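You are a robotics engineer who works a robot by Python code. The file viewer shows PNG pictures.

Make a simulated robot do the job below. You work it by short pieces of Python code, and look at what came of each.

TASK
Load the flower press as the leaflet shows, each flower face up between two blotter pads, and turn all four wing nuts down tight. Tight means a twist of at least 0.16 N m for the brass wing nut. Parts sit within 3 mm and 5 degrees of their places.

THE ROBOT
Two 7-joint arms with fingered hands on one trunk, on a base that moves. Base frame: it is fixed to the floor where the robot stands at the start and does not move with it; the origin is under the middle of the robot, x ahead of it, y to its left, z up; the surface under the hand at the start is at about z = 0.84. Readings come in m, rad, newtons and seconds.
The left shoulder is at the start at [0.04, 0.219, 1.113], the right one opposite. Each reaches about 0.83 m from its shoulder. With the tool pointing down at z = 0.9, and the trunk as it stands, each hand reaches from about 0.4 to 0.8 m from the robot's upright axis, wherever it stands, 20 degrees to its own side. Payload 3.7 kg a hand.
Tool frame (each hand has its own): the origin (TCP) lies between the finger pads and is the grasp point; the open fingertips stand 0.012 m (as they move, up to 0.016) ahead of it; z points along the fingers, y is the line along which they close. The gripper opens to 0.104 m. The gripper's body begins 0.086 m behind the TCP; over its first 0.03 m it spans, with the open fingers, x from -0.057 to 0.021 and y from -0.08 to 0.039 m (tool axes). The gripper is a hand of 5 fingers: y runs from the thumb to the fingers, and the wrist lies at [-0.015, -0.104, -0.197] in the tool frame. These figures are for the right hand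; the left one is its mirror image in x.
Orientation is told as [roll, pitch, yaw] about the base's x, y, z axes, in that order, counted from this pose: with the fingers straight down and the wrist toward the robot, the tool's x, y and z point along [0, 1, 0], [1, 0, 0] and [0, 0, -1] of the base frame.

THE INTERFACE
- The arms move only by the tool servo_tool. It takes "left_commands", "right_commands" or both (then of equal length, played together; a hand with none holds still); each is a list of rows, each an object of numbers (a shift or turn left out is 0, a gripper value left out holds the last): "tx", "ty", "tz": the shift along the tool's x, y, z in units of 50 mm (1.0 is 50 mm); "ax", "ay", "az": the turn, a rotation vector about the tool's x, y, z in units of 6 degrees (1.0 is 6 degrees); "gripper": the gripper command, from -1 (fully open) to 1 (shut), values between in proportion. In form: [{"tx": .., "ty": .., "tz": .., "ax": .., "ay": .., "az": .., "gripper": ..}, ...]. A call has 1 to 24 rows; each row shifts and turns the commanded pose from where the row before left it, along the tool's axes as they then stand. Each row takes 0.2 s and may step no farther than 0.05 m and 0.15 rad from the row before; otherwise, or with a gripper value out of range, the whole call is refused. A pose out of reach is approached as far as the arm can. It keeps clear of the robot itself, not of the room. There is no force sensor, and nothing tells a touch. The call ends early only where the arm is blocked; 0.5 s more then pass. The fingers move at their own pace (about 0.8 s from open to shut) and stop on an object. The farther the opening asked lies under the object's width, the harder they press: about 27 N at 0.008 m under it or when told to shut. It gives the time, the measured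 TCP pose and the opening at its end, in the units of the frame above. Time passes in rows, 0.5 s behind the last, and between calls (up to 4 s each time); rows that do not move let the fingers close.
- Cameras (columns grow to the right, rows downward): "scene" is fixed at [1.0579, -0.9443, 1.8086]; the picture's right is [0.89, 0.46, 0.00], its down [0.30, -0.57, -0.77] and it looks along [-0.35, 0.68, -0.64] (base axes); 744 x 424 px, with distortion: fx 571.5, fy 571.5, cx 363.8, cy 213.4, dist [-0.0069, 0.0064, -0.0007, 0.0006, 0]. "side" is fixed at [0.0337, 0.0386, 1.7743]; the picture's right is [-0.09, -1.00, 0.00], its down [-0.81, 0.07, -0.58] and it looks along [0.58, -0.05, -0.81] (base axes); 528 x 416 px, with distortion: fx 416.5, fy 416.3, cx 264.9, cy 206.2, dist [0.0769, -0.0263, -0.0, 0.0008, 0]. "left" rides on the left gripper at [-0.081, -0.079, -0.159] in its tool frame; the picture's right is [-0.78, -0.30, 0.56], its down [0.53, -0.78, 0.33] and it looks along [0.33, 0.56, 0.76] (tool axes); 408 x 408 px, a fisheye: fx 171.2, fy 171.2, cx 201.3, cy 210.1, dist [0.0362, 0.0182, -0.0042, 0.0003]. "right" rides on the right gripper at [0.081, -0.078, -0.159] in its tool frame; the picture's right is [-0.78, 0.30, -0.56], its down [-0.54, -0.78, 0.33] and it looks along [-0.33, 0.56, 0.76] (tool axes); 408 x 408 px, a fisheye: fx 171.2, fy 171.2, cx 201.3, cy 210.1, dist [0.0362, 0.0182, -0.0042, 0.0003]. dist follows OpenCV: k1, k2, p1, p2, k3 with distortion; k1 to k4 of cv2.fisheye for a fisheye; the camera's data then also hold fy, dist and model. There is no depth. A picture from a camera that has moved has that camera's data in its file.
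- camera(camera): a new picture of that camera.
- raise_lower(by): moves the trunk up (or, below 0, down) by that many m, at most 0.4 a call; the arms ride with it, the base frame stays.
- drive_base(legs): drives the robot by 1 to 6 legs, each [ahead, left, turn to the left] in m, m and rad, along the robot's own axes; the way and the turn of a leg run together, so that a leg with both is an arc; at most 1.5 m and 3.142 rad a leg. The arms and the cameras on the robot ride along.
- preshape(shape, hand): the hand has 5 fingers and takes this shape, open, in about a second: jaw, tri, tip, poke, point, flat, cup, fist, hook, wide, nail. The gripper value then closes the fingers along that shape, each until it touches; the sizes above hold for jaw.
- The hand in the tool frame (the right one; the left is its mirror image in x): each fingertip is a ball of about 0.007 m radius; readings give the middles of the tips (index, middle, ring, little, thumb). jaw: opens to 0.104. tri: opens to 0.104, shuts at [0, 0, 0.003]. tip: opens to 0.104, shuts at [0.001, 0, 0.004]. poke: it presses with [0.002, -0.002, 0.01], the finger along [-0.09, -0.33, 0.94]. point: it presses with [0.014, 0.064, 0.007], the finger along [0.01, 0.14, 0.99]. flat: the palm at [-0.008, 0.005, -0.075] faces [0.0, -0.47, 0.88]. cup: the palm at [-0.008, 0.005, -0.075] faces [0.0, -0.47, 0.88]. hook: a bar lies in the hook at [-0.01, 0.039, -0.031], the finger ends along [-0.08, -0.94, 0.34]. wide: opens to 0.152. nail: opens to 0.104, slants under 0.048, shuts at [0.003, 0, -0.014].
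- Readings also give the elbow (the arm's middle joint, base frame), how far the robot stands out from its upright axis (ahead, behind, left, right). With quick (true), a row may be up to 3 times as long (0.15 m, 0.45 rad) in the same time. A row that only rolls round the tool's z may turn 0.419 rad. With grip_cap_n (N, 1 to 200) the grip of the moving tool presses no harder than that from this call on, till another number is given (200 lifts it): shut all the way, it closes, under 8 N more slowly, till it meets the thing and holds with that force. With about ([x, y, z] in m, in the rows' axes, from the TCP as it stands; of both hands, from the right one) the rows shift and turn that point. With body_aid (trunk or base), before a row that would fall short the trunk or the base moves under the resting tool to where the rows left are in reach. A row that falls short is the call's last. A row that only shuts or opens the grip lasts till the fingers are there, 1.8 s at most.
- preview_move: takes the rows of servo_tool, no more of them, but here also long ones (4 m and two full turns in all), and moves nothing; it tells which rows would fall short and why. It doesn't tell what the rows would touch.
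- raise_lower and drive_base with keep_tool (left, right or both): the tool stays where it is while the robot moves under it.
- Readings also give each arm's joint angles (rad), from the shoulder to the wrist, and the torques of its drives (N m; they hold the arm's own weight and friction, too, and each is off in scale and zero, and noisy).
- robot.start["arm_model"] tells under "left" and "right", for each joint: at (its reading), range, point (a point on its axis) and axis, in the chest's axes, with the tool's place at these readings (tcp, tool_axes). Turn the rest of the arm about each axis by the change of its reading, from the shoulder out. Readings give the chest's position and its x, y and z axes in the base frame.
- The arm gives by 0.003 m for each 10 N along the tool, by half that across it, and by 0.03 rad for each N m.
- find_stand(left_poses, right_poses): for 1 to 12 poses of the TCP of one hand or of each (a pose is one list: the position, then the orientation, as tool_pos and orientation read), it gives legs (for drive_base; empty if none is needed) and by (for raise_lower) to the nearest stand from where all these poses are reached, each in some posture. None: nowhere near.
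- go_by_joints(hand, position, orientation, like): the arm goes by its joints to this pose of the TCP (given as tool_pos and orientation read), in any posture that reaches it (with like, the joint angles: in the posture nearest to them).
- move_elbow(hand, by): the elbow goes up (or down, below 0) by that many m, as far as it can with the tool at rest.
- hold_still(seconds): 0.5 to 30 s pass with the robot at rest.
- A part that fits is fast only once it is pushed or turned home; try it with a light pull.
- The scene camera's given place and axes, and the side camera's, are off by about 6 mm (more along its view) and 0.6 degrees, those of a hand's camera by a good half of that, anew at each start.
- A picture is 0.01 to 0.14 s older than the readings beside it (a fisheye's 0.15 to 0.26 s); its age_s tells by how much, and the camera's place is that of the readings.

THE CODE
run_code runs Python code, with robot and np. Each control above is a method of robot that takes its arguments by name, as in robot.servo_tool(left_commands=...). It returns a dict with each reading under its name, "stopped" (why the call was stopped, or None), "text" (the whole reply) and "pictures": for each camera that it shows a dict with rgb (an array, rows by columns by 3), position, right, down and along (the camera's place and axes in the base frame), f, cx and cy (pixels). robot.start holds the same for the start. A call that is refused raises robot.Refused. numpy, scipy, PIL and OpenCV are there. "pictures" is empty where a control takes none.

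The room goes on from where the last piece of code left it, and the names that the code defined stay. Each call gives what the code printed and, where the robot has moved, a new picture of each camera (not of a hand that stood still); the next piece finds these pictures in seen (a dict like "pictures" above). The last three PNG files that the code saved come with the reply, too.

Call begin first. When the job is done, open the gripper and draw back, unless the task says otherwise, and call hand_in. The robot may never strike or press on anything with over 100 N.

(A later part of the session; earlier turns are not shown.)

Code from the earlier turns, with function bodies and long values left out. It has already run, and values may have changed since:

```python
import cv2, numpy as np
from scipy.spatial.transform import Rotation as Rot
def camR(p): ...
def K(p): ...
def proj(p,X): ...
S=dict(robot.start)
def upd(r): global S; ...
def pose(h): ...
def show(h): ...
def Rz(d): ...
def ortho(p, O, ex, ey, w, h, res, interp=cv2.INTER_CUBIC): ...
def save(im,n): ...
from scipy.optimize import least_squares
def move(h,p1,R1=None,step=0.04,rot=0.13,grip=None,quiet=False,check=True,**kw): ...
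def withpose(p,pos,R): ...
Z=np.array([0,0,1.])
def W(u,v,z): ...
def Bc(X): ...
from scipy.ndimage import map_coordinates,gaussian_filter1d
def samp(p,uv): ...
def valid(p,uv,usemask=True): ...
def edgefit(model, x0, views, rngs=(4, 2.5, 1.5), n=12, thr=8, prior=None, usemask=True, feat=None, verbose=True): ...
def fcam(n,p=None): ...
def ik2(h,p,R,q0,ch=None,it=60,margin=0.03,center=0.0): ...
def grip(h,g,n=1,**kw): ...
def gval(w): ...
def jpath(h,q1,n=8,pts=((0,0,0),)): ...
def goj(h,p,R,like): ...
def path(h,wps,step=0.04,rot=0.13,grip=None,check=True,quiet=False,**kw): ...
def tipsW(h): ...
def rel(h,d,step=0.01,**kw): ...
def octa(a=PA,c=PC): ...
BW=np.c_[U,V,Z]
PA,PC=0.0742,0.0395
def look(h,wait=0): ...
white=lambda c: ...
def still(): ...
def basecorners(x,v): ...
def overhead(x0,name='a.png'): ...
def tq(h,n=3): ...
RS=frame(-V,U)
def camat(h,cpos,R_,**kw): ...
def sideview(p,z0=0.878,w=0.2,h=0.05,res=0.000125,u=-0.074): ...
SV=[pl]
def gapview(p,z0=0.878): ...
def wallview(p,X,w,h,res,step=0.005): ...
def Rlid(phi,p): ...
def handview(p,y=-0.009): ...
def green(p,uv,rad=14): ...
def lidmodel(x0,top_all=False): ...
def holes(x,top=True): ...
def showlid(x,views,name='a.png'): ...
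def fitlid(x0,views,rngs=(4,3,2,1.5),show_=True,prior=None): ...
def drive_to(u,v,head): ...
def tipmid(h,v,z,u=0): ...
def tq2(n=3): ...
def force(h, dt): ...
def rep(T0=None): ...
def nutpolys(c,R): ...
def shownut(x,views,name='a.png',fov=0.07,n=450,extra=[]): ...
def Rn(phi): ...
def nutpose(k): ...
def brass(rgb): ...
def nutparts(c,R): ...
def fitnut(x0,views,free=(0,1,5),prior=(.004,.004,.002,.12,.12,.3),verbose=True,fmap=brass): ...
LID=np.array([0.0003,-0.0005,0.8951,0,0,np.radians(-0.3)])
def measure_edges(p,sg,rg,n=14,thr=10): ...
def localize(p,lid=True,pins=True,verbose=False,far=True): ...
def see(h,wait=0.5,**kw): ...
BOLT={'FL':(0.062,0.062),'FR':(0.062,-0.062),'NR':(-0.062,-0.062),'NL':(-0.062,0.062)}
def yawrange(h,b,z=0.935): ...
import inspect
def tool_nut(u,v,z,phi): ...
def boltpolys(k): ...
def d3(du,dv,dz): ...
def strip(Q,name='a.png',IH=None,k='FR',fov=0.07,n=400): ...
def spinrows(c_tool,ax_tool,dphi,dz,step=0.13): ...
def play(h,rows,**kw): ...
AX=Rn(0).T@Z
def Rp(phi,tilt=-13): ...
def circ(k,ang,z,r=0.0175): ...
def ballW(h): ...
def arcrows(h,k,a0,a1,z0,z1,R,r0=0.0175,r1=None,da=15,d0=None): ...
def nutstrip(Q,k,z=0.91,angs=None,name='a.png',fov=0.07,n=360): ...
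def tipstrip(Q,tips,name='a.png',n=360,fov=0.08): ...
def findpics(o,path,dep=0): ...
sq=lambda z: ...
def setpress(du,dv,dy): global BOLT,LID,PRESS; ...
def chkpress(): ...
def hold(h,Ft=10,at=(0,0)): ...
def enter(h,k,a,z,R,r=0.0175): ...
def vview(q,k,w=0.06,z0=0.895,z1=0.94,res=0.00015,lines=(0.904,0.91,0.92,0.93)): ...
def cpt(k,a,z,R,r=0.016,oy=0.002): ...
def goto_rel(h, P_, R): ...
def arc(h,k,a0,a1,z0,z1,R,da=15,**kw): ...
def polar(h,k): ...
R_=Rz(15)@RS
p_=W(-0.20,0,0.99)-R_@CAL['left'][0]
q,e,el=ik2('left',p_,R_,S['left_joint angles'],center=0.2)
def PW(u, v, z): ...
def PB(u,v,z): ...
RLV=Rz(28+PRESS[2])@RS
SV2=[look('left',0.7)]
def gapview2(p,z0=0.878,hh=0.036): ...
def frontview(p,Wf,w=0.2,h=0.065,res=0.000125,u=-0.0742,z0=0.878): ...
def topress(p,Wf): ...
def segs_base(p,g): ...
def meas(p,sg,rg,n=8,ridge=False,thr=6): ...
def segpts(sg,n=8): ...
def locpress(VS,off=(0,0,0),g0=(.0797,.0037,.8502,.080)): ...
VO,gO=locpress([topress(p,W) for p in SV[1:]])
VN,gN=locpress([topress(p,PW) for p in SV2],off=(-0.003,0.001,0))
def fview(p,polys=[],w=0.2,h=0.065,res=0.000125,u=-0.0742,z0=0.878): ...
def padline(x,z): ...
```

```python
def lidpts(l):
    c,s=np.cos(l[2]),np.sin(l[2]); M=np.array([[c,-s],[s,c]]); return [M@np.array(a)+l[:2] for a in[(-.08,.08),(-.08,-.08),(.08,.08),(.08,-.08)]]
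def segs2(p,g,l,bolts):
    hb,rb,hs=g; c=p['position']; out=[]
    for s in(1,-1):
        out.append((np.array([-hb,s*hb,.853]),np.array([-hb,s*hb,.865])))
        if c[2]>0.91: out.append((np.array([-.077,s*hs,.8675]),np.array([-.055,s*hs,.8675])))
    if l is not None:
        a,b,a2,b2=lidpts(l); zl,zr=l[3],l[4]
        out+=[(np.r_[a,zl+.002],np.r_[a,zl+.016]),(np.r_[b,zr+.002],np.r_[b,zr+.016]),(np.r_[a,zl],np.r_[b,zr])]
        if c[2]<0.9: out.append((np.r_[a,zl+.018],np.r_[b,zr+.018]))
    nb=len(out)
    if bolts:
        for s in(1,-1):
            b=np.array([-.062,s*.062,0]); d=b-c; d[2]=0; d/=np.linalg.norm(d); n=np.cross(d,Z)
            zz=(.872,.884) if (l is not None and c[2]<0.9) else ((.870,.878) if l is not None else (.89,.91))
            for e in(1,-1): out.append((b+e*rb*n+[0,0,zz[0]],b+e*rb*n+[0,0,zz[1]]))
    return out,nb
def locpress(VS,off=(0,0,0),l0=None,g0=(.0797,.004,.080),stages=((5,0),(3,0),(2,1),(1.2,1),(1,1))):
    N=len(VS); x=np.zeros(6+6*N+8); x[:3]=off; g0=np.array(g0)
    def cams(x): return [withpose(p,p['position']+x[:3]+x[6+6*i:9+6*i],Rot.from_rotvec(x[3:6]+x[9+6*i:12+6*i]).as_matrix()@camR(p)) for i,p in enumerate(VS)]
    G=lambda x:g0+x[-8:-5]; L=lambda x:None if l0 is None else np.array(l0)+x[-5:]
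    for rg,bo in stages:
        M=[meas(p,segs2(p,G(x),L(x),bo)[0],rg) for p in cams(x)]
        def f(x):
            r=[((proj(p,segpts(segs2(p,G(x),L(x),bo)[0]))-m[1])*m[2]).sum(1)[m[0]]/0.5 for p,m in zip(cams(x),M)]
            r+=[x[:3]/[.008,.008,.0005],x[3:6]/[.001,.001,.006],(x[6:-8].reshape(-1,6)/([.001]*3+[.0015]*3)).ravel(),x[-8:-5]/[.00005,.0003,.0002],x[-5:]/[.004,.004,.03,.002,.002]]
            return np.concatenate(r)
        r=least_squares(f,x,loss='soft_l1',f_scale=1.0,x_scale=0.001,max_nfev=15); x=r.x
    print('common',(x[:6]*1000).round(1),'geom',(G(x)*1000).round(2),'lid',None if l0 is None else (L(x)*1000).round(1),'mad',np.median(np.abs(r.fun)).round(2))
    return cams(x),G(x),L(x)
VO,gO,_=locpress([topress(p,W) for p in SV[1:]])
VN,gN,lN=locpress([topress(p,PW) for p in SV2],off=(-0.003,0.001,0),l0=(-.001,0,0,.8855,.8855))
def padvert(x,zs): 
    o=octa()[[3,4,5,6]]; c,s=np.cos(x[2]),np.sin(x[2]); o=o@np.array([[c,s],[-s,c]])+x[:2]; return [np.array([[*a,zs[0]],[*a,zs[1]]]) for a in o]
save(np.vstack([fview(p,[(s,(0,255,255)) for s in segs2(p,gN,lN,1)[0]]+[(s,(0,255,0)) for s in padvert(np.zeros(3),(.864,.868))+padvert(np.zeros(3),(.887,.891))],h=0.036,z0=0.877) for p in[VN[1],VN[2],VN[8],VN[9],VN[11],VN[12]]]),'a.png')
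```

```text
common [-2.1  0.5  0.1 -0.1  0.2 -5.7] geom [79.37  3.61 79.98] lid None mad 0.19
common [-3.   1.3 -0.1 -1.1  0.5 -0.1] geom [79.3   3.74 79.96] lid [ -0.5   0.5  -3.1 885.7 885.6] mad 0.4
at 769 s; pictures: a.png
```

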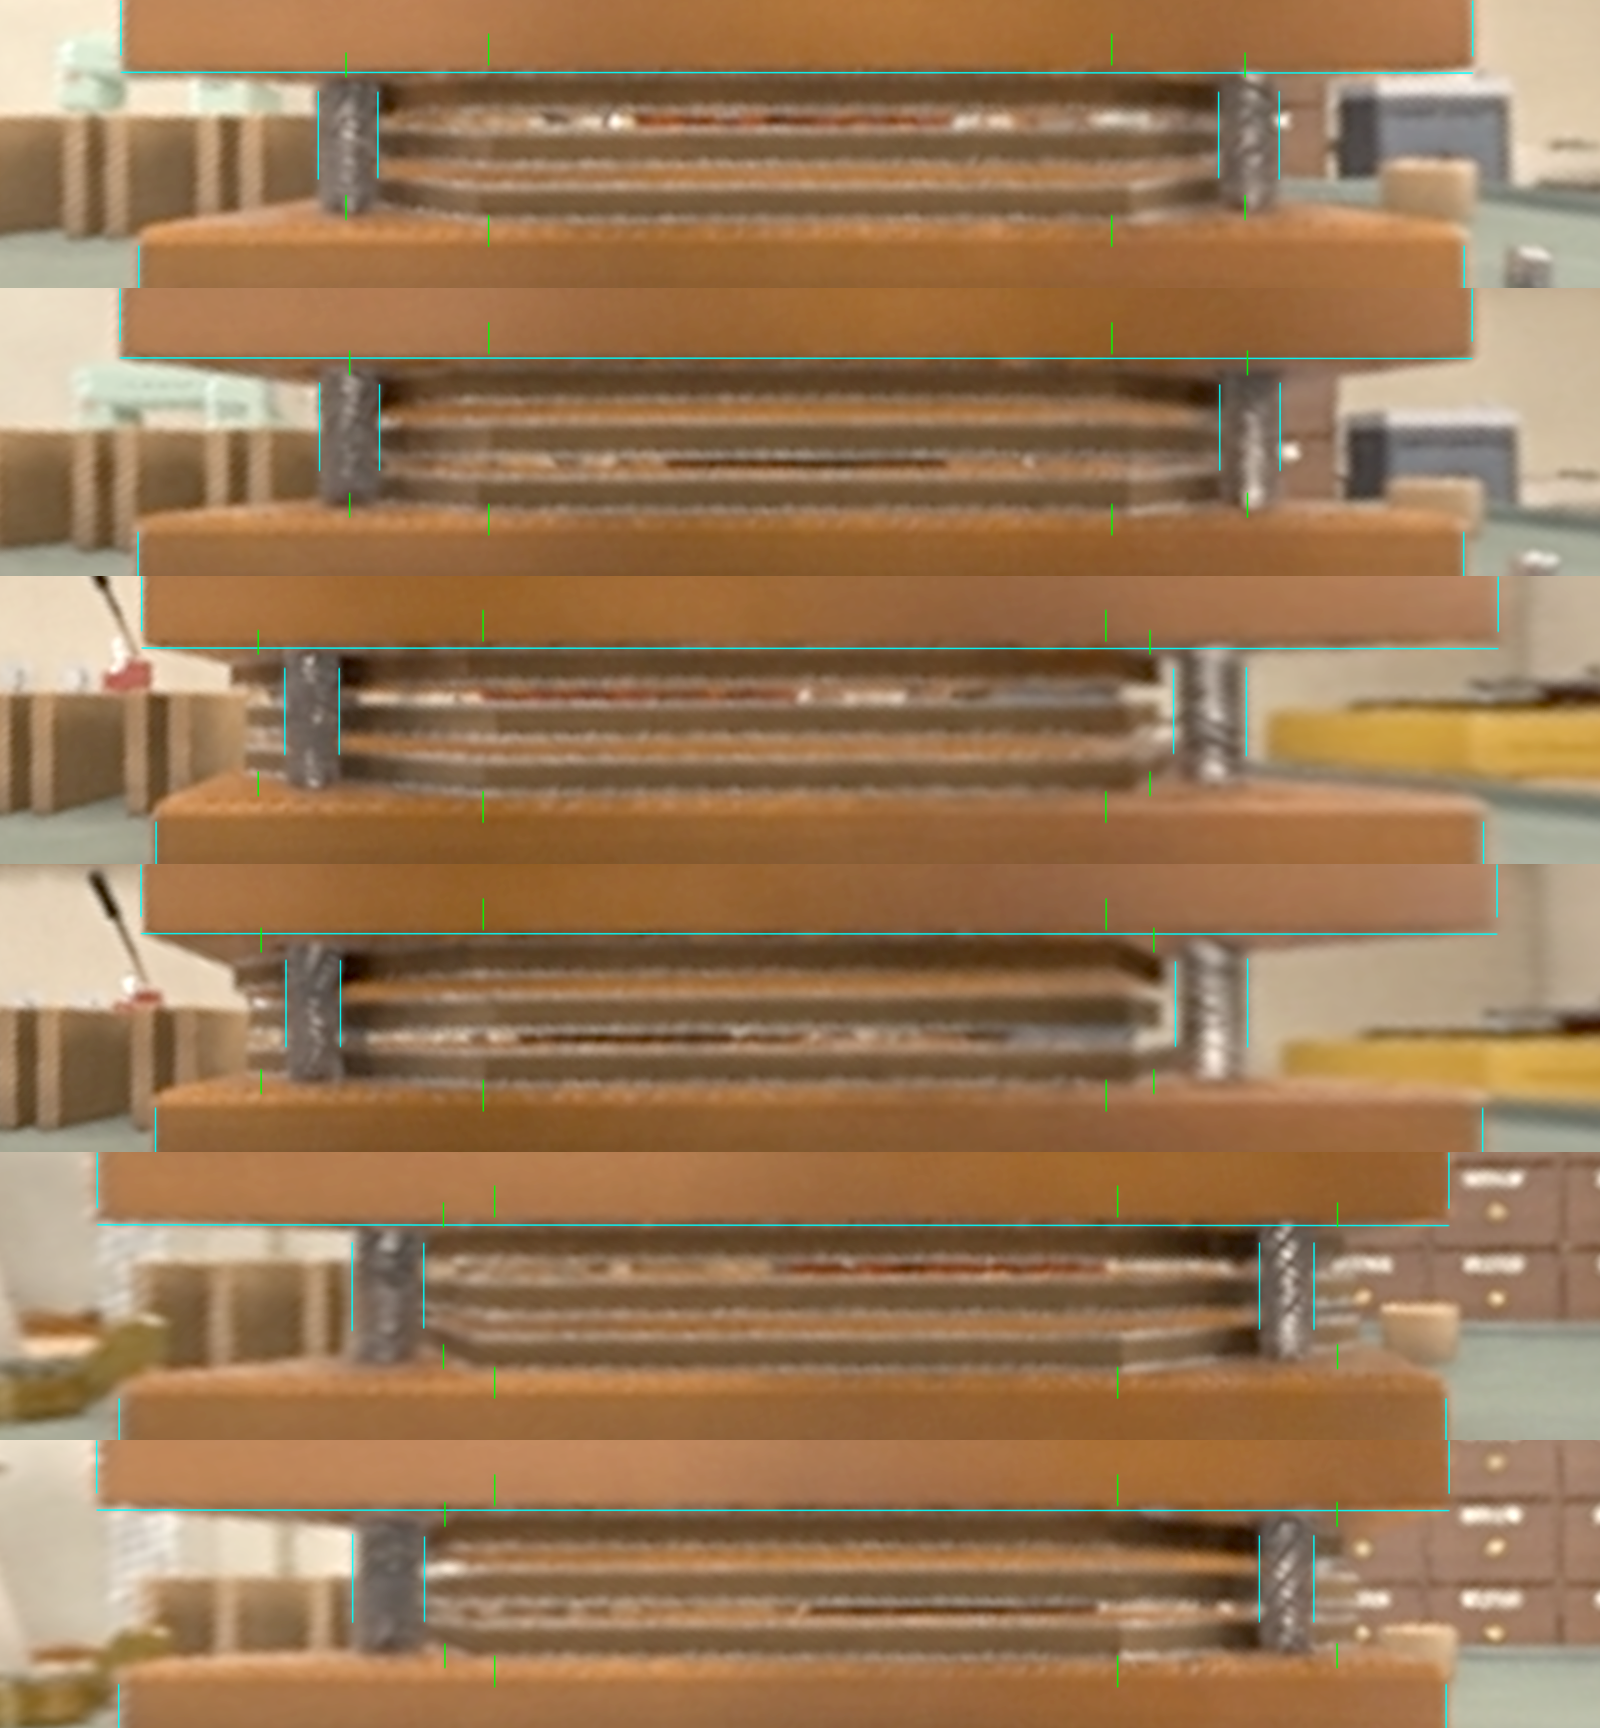

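```python
t=np.radians(np.arange(0,360,3))
PUR=lambda sp:np.concatenate([np.c_[0.016*np.cos(a)+0.013*np.cos(t),0.016*np.sin(a)+0.013*np.sin(t)] for a in np.radians(sp+72*np.arange(5))])
PNK=lambda sp:np.concatenate([np.c_[0.0225*np.cos(a)+0.0095*np.cos(t),0.0225*np.sin(a)+0.0095*np.sin(t)] for a in np.radians(sp+45*np.arange(8))])
def flowview(p,o,z,res=0.0001,w=0.12,h=0.02):
    O=np.array([0,0,z]); d=O-p['position']; d[2]=0; d/=np.linalg.norm(d); ex=np.cross(d,Z)
    im=ortho(p,O,ex,Z,w,h,res); im=np.clip((im/255.)**0.7*320,0,255).astype(np.uint8).copy(); H,Wd=im.shape[:2]
    D=np.c_[o,np.full(len(o),z)]-p['position']; xs=Wd/2+((p['position']+D*(((O-p['position'])@d)/(D@d))[:,None])-O)@ex/res
    for x in(xs.min(),xs.max()):
        for k in range(-3,4): xx=int(round(x+k*10)); cv2.line(im,(xx,0),(xx,60 if k==0 else 35),(0,255,255) if k==0 else (255,255,0),1)
    return im
print([p['position'].round(4) for p in(VN[1],VN[8],VN[11])])
save(np.vstack([flowview(p,PNK(-2),0.8805) for p in(VO[1],VN[1],VN[8],VN[11])]+[flowview(p,PUR(-93),0.8735) for p in(VO[2],VN[2],VN[9],VN[12])]),'a.png')
```

```text
[array([-0.1937,  0.0028,  0.8799]), array([-0.1896,  0.0521,  0.8794]), array([-0.1908, -0.0491,  0.8812])]
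at 769 s; pictures: a.png
```

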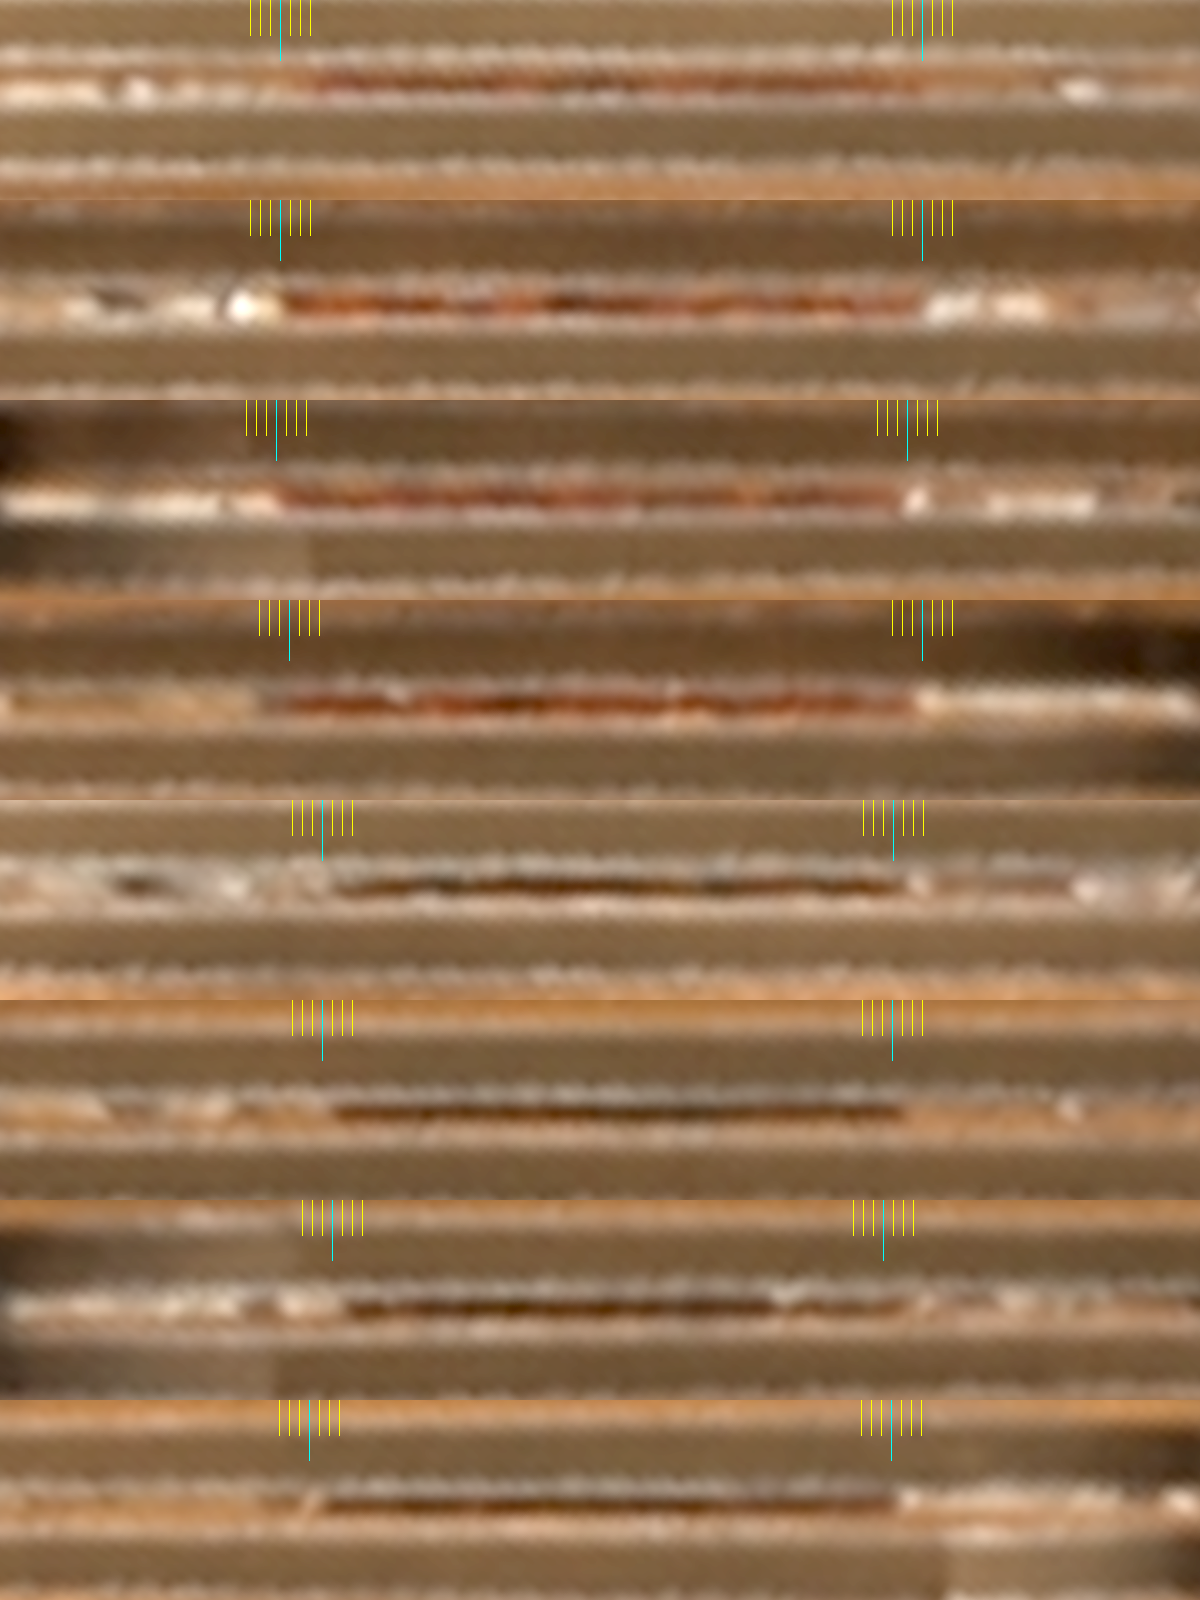

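```python
camat('left',PB(-0.20,0,0.99),Rz(15)@RS,quiet=True)
p_=W(-0.065,0.12,1.08); R_=Rn(-30)
q,e,el=ik2('left',p_,R_,[1.24,1.03,-1.13,2.1,1.3,-1.0,0.5],center=0.2); print(q,e); jpath('left',q,n=4)
goj('left',p_,R_,q)
drive_to(-0.47,0.0,-20.2)
upd(robot.preshape(shape='tip',hand='right')); upd(robot.preshape(shape='tip',hand='left'))
grip('right',gval(0.054),2,grip_cap_n=6); grip('left',gval(0.054),2,grip_cap_n=6)
move('left',W(-0.0,0.2,1.0),Rn(-45))
move('right',W(0.09,-0.09,0.96),Rn(30))
q=see('right',0.7,lid=False,verbose=True); ql=see('left',0,lid=False,verbose=True); FS=[fcam('side'),fcam('scene')]
x=fitlid(LID,[ql,q,FS[0]],show_=False,prior=(.01,.01,.0005,.003,.003,.2)); print(LID[:3]*1000,np.degrees(LID[5]))
xA=np.array([*BOLT['FR'],0.907,0,0,np.radians(100)])
shownut(xA,[q,ql],fov=0.06,n=500)
```

```text
[ 1.641   0.8787 -1.1298  1.8241  1.465  -1.4307  0.4231] 9.539293190089382e-06
0.0 [array([-0.033, -0.048,  1.077])] cam [-0.2  -0.01  0.99] elbow [-0.24  0.3   1.1 ]
0.25 [array([0.   , 0.023, 1.053])] cam [-0.19  0.01  1.02] elbow [-0.25  0.32  1.11]
0.5 [array([-0.001,  0.077,  1.039])] cam [-0.18  0.03  1.08] elbow [-0.27  0.35  1.12]
0.75 [array([-0.026,  0.109,  1.046])] cam [-0.18  0.05  1.15] elbow [-0.29  0.37  1.13]
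1.0 [array([-0.065,  0.12 ,  1.08 ])] cam [-0.18  0.09  1.23] elbow [-0.31  0.39  1.14]
left pos [0.4344 0.019  1.0809] ori [ 0.    -0.016 -0.88 ] open 0.0 q [1.618, 0.866, -1.072, 1.815, 1.459, -1.477, 0.414] t 772.5
robot [-0.4696  0.0005] -20.22541016811806
left pos [0.5235 0.0709 0.9963] ori [ 0.003 -0.021 -1.142] open 0.0538 q [1.379, 1.03, -1.051, 1.941, 1.539, -1.274, 0.096] t 780.4
right pos [ 0.5072 -0.2309  0.9631] ori [-0.004 -0.018  0.168] open 0.0533 q [1.628, 0.661, -1.489, 1.679, 1.288, -1.105, 0.564] t 782.3
loc right far 112 pins 2 edge 0 dpos [-0.2  0.5 -0.2] drot [-0.3  0.6  0.5]
loc left far 42 pins 2 edge 0 dpos [-0.6  0.5 -0.2] drot [-0.9 -0.   1.4]
lid [  4.7   0.4 894.6] [-0.2 -0.3  4.7]
[  4.6416   0.8275 895.1   ] 4.6000000000000005
at 783 s; pictures: scene, right, left, side, a.png
```

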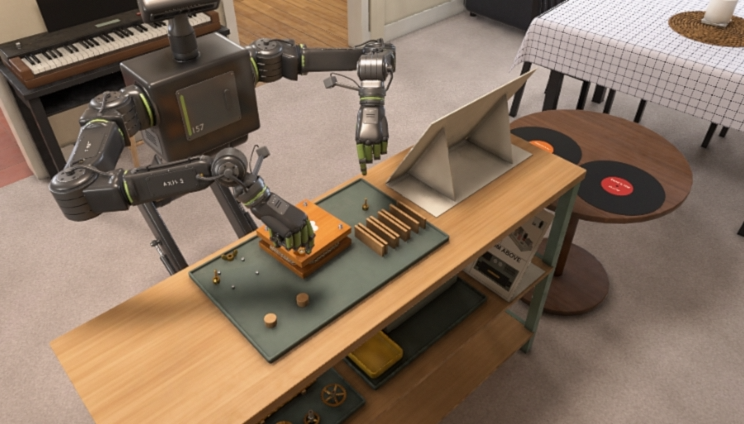

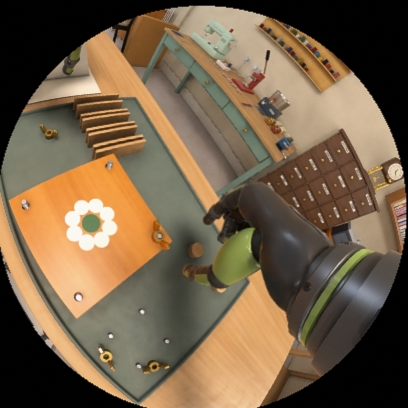

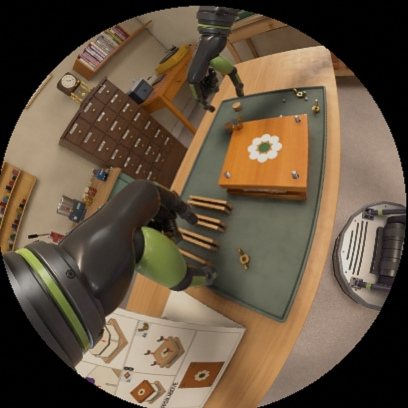

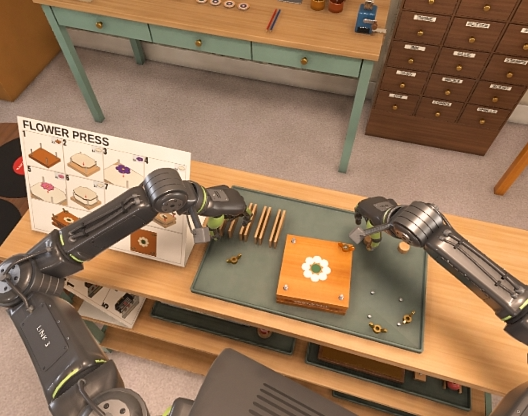

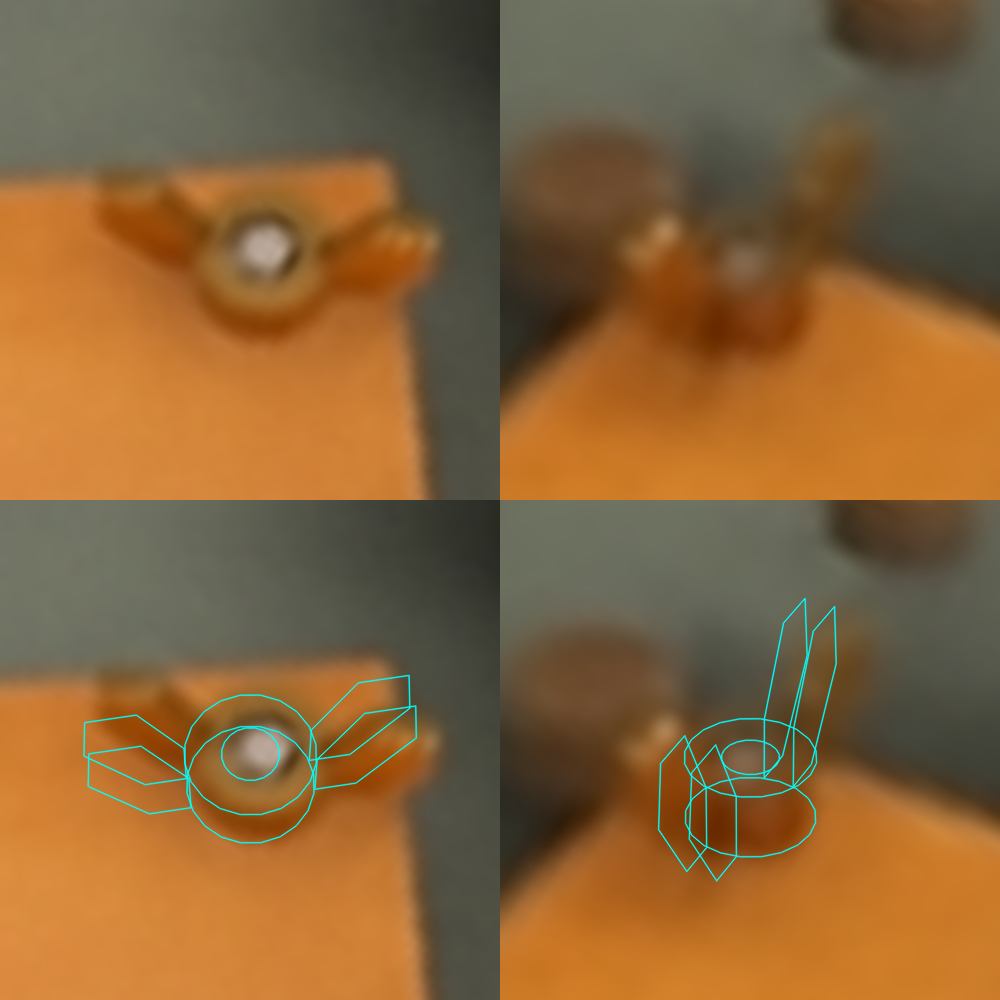

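```python
LID0=np.array([-0.0005,0.0005,0.8947,0,0,np.radians(-0.2)]); setpress(5.2,0.0,4.85)
DPEG=0.0175; OFFP=np.array([0,-0.0005,0.0035])
def pegpose(k,phi,z): R=Rn(phi); return W(*BOLT[k],z)-R@OFFP,R
def pegrep(h,k,tag=''):
    T_=np.array([Bc(t) for t in tipsW(h)[[0,4]]]); d=T_[:,:2]-BOLT[k]; ft=np.array(S[h+'_fingertips'])[[0,4]]*1000
    R=pose(h)[1]; y=BW.T@R[:,1]
    print(tag,'yaw %.0f'%np.degrees(np.arctan2(y[1],y[0])),'mid',(d.mean(0)*1000).round(1),'z',(T_[:,2]*1000).round(1),'r',(np.linalg.norm(d,axis=1)*1000).round(1),'ang',(np.degrees(np.arctan2(d[:,1],d[:,0]))%180).round(0),'tips',ft[:,:2].round(1).tolist())
    return ft
def pegs_in(h,k,phi,z):
    # hover, look, then drop between the wings
    move(h,*pegpose(k,phi,z+0.018),quiet=True); q=see(h,0.5)
    p,R=pegpose(k,phi,z); move(h,p,R,step=0.006,quiet=True); q2=see(h,0.5); pegrep(h,k,'in'); return q,q2
def turn(h,dphi,dz=0): return play(h,spinrows(OFFP,AX,dphi,dz))
grip('right',gval(2*DPEG-0.016),3,grip_cap_n=20); print(S['right_fingertips'])
move('right',*pegpose('FR',30,0.945),quiet=True); move('right',*pegpose('FR',-45,0.945),quiet=True)
q1,q2=pegs_in('right','FR',-45,0.922)
Q=[q1,q2]
for i in range(2):
    turn('right',-25); Q.append(see('right',0.5)); pegrep('right','FR')
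show('right')
nutstrip(Q,'FR',0.907,[80,80,77,52],n=450)
```

```text
[[0.0004, 0.0162, 0.0037], [-0.0092, -0.0035, -0.0468], [-0.0252, -0.0073, -0.0546], [-0.0365, -0.0079, -0.0616], [-0.0003, -0.0173, 0.0023]]
in yaw -45 mid [-0.3  0.9] z [922.6 923.3] r [15.9 17.6] ang [138. 135.] tips [[0.4, 16.2], [-0.3, -17.3]]
 yaw -70 mid [0.5 0.7] z [921.6 921.8] r [16.2 17.2] ang [113. 108.] tips [[0.1, 16.2], [-0.4, -17.1]]
 yaw -95 mid [ 0.1 -0.8] z [923.3 923.4] r [10.7  9.2] ang [88. 87.] tips [[0.2, 10.0], [-0.8, -9.8]]
right pos [ 0.5014 -0.1952  0.9254] ori [-0.0052 -0.0234 -2.0135] open 0.0161 q [1.737, -0.058, -1.855, 0.948, 1.536, -2.011, 2.566] t 794.9
at 795 s; pictures: scene, right, side, a.png
```

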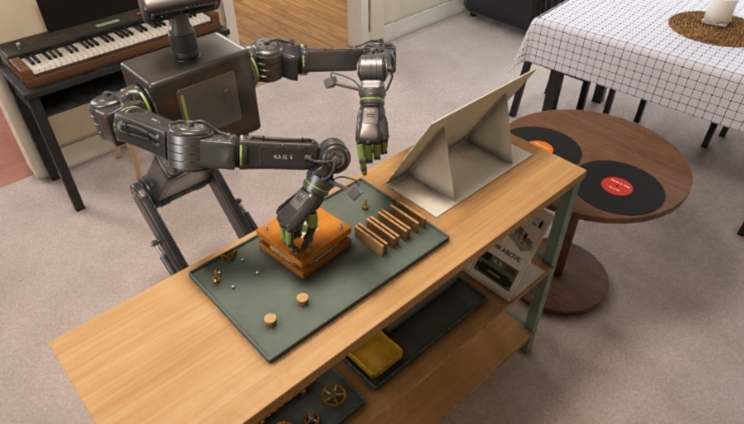

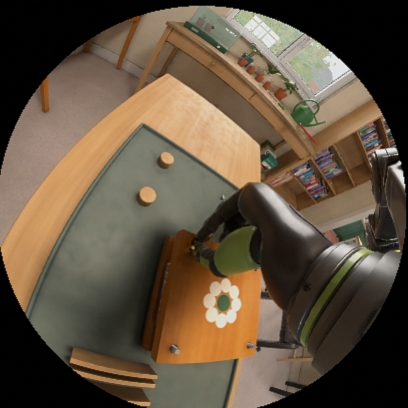

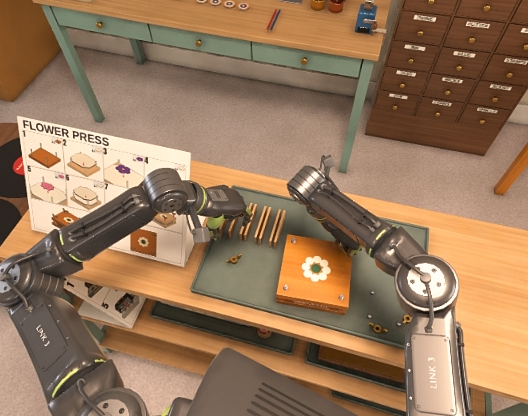

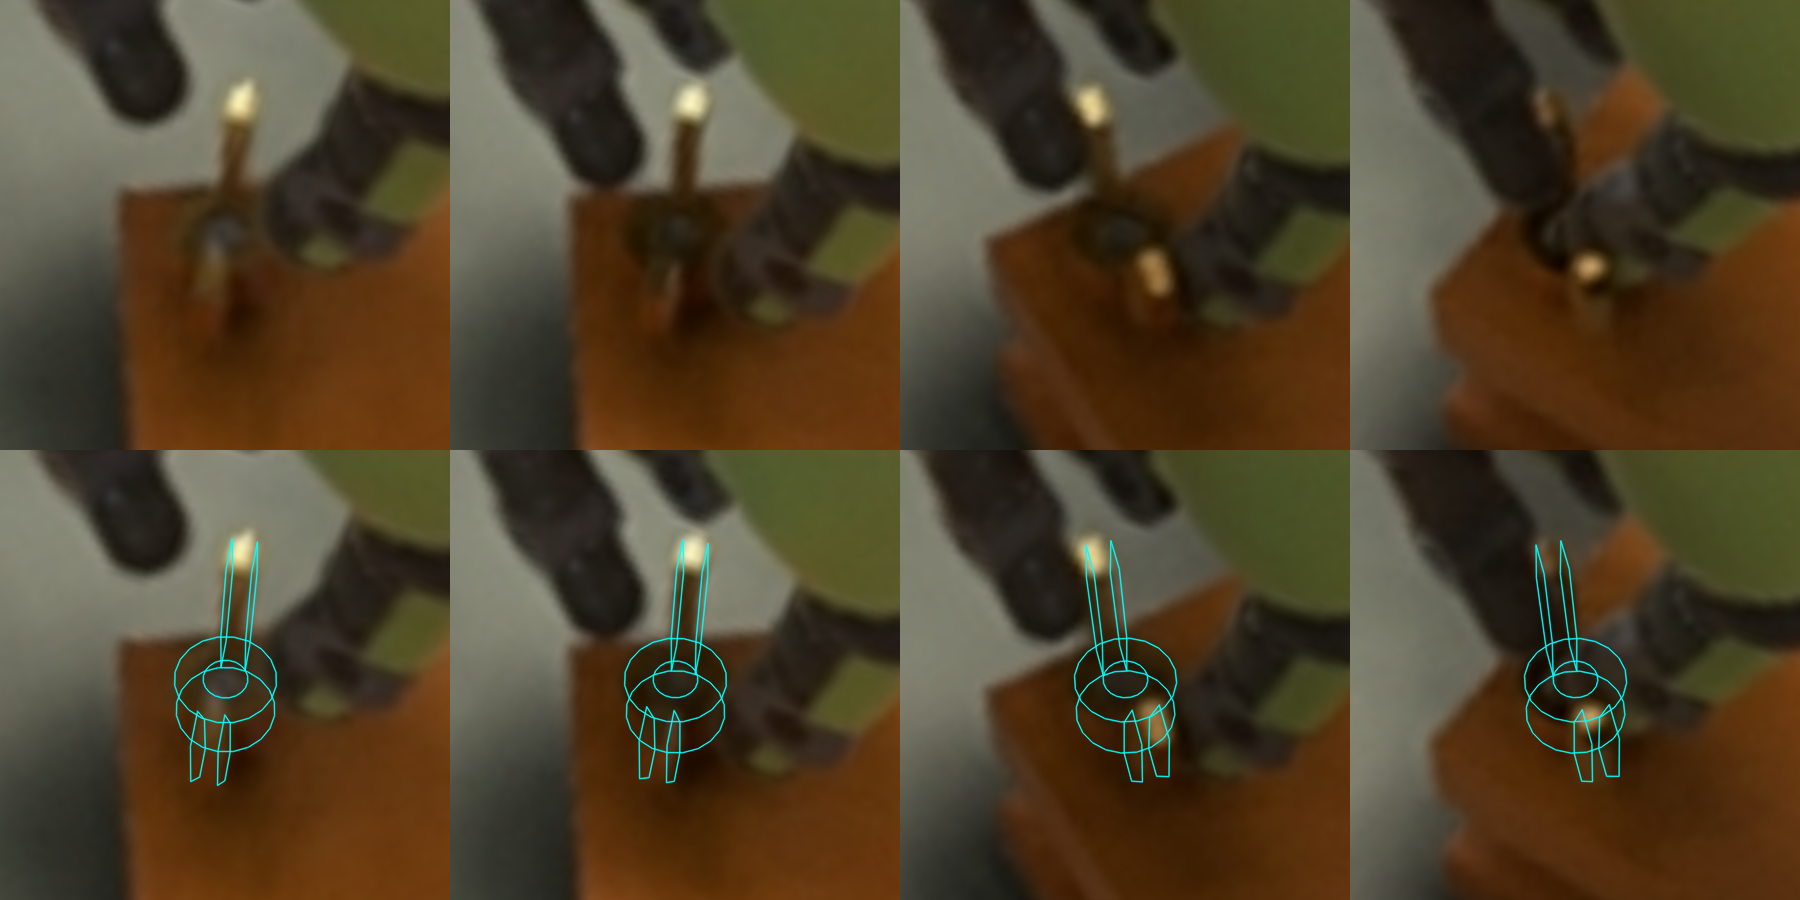

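```python
def pegs_out(h,op=0.030):
    grip(h,gval(op),3); rel(h,d3(0,0,20),step=0.007)
def seepress(h,views=None,verbose=True):
    q=see(h,0.5,lid=False)
    x=edgefit(lidmodel(LID),LID,[q]+(views or []),rngs=(4,3,2,1.5),thr=8,usemask=True,verbose=False,prior=(.003,.003,.0003,.003,.003,.03),n=16)
    dy=np.degrees(x[5]-LID0[5]); d=(x[:2]-Rz(dy)[:2,:2]@LID0[:2])*1000
    if verbose: print('press seen',d.round(1),round(dy,1),'known',PRESS.round(1))
    return np.r_[d,dy],q
pegs_out('right')
path('right',[pegpose('FR',a,0.943) for a in(-45,0,50,105)],quiet=True)
seepress('right')
q1,q2=pegs_in('right','FR',105,0.918)
grip('right',gval(0.012),1,grip_cap_n=5); grip('right',gval(0.012),4); Q=[q2,see('right',0)]; pegrep('right','FR','shut')
for i in range(3):
    turn('right',-60,-0.0002); Q.append(see('right',0.5)); pegrep('right','FR')
show('right'); chkpress()
nutstrip(Q,'FR',0.907,[52,52,-8,-68,-128],n=380)
```

```text
press seen [ 5.3 -1.2] 4.5 known [5.2 0.  4.8]
in yaw 105 mid [0.3 0.4] z [917.6 917.6] r [22.7 22.2] ang [104. 106.] tips [[0.0, 21.9], [0.1, -23.0]]
shut yaw 105 mid [-0.2 -0.5] z [918.1 918.9] r [12.  12.9] ang [111. 108.] tips [[1.8, 11.3], [-0.1, -13.5]]
 yaw 45 mid [-0.3 -0.6] z [919.2 919.9] r [11.3 12.6] ang [54. 55.] tips [[0.9, 10.3], [-3.0, -13.3]]
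 yaw -15 mid [-1.   1.1] z [917.7 917.4] r [11.8 13.9] ang [  2. 173.] tips [[1.1, 11.4], [-4.1, -13.7]]
 yaw -74 mid [-8.1 -1.9] z [917.3 920. ] r [11.9 21.9] ang [112. 161.] tips [[2.7, 10.2], [-16.5, -14.1]]
right pos [ 0.4998 -0.1959  0.9211] ori [ 0.003  -0.0189 -1.6498] open 0.0094 q [1.775, 0.042, -1.881, 1.223, 1.429, -1.864, 2.402] t 817.5
press shift [6.  3.9 3. ] known [5.2  0.   4.85]
at 817 s; pictures: scene, right, side, a.png
```

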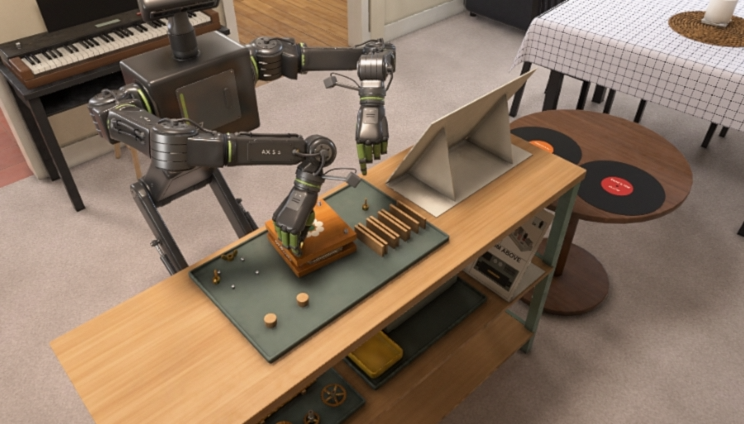

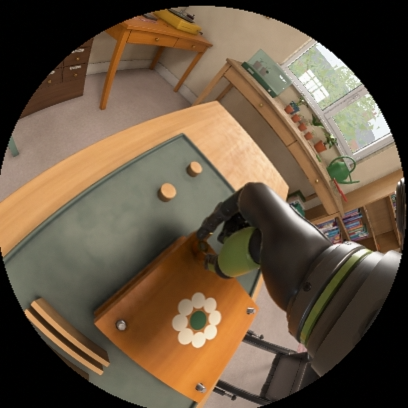

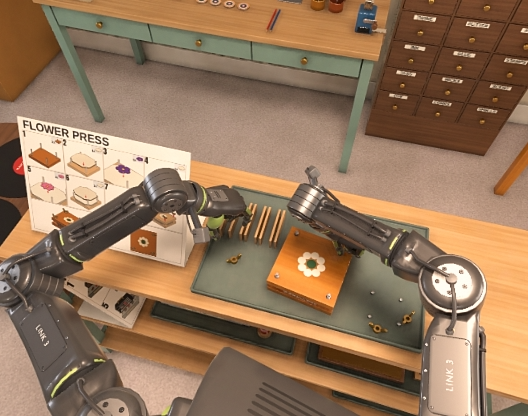

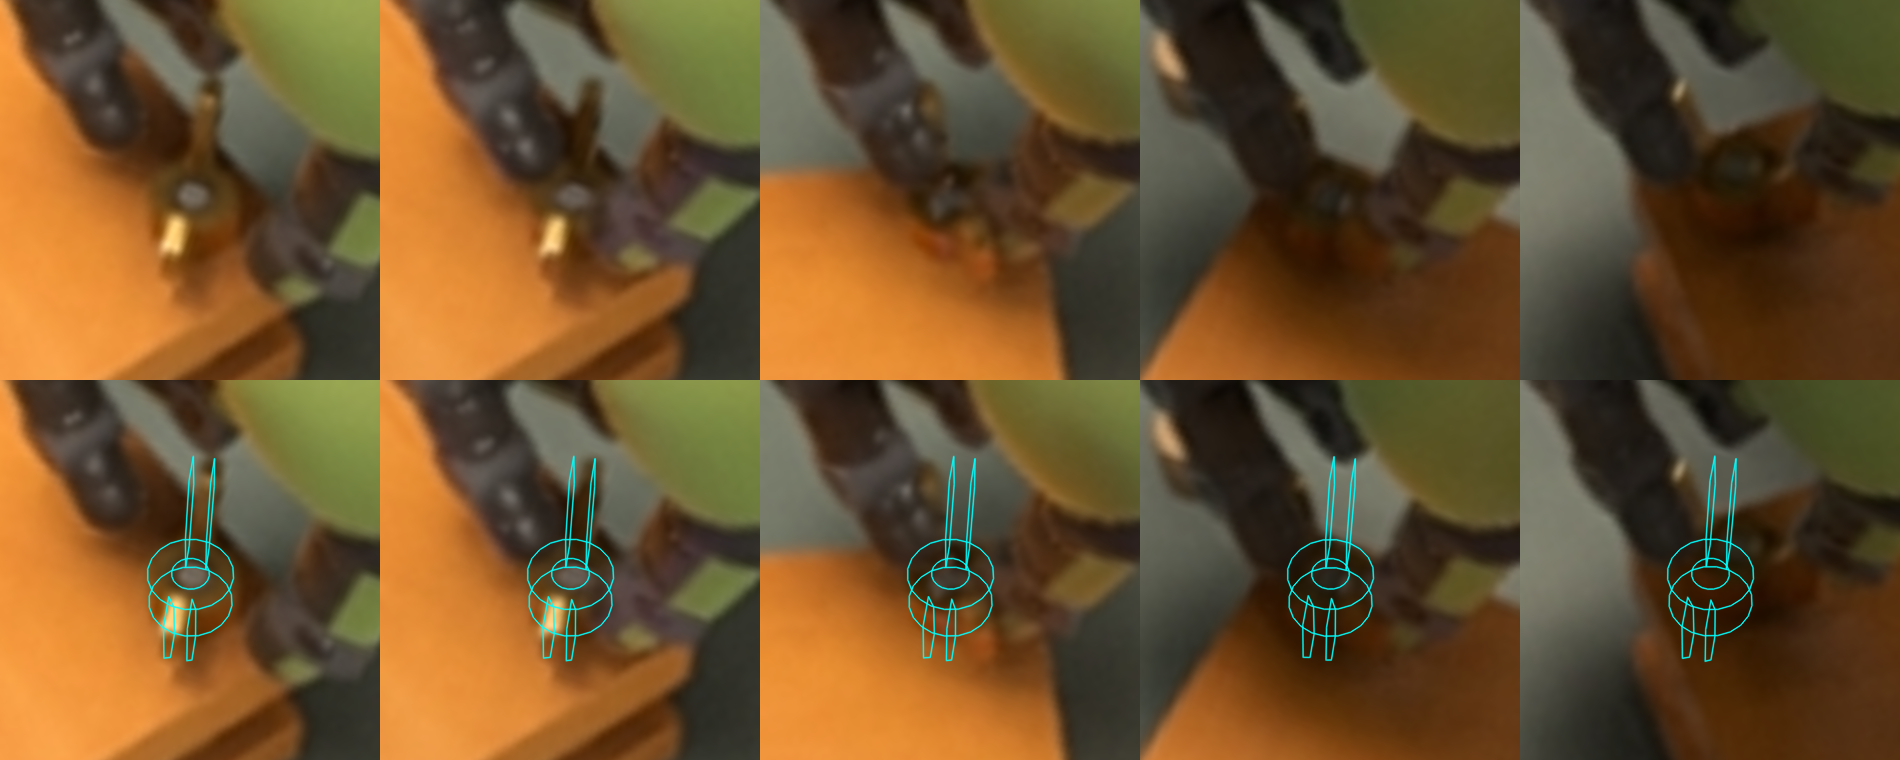

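```python
print(S['right_joint torques']); tA=tq('right',4); qA=np.array(S['right_joint angles']); print(tA)
turn('right',15); pegrep('right','FR')
pegs_out('right',0.040)
rel('right',d3(0,0,10),step=0.01)
path('right',[(W(0.075,-0.07,0.96),Rn(-30)),(W(0.09,-0.11,0.96),Rn(30))],quiet=True)
q=see('right',0.7,lid=False,verbose=True); ql=see('left',0,lid=False); FS=[fcam('side'),fcam('scene')]
for dy,du,dv in((-10,.018,.018),(-13,.022,.02),(-7,.015,.014)):
    x0=LID.copy(); x0[:2]=du,dv; x0[5]=np.radians(dy); x=fitlid(x0,[ql,q,FS[0]],rngs=(8,6,4,3,2,1.5),show_=False,prior=(.02,.02,.002,.03,.03,.3))
showlid(x,[ql,q]+FS)
```

```text
[15.29, -0.02, 5.5, -1.34, 0.07, -0.24, 0.49]
[15.225  -0.0925  5.5825 -1.215   0.0525 -0.2075  0.495 ]
 yaw -60 mid [-7.1  0.9] z [917.5 920. ] r [10.2 22. ] ang [120. 151.] tips [[1.3, 12.8], [-10.1, -16.1]]
loc right far 114 pins 2 edge 0 dpos [-0.1  0.7 -0.1] drot [ 0.8  1.3 -0.6]
lid [ 15.4  12.1 900.2] [ 0.6  5.9 -7.5]
lid [ 13.7  13.6 895.1] [-0.1 -0.4 -8. ]
lid [ 13.7  13.5 895.1] [-0.  -0.4 -8. ]
at 827 s; pictures: scene, right, side, a.png
```

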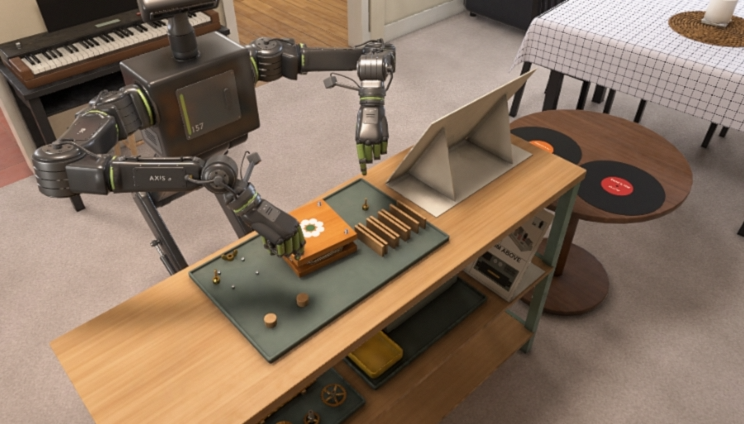

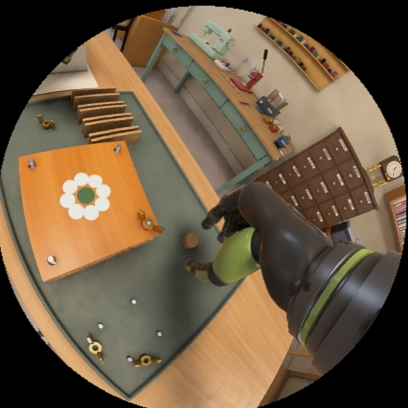

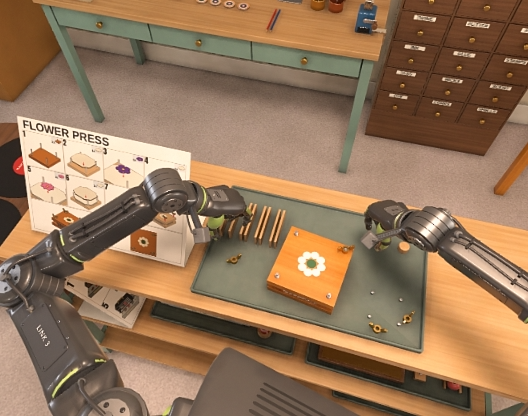

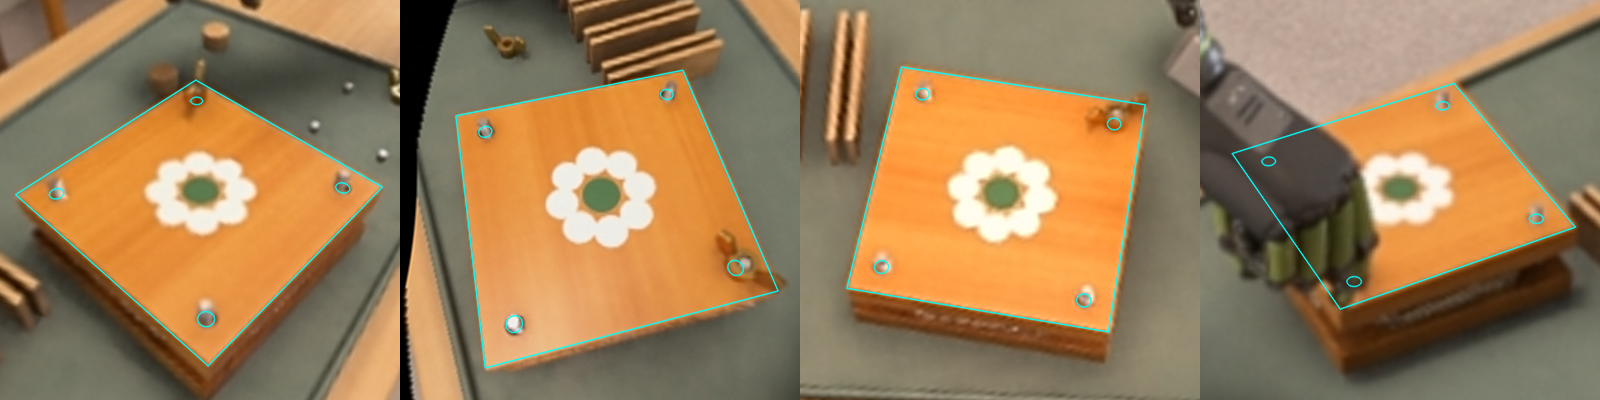

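```python
def press_from_lid(x):
    dy=np.degrees(x[5]-LID0[5]); d=(x[:2]-Rz(dy)[:2,:2]@LID0[:2])*1000; setpress(d[0],d[1],dy); print('press',PRESS.round(1))
press_from_lid(x)
QA=[see('right',0)]
for (u,v,z,a,t_) in [(0.075,-0.03,0.96,70,-35),(0.09,-0.02,0.955,85,-45)]:
    move('right',W(u,v,z),Rp(a,t_),quiet=True,check=False); show('right'); QA.append(see('right',0.5)); print(Bc(QA[-1]['position']))
xA=np.array([*BOLT['FR'],0.904,0,0,np.radians(112)])
shownut(xA,QA,fov=0.06,n=550)
```

```text
press [14.1 13.  -7.8]
right pos [ 0.5134 -0.1706  0.9607] ori [ 0.005 -0.604  0.865] open 0.0411 q [1.278, 0.77, -1.299, 1.618, 2.143, -0.559, -0.831] t 829.2
[-0.0584 -0.148   1.048 ]
right pos [ 0.5331 -0.166   0.9558] ori [-0.003 -0.793  1.135] open 0.0411 q [1.121, 0.564, -1.054, 1.223, 2.468, -0.969, -1.361] t 830.8
[-0.008  -0.1813  1.011 ]
at 831 s; pictures: scene, right, side, a.png
```

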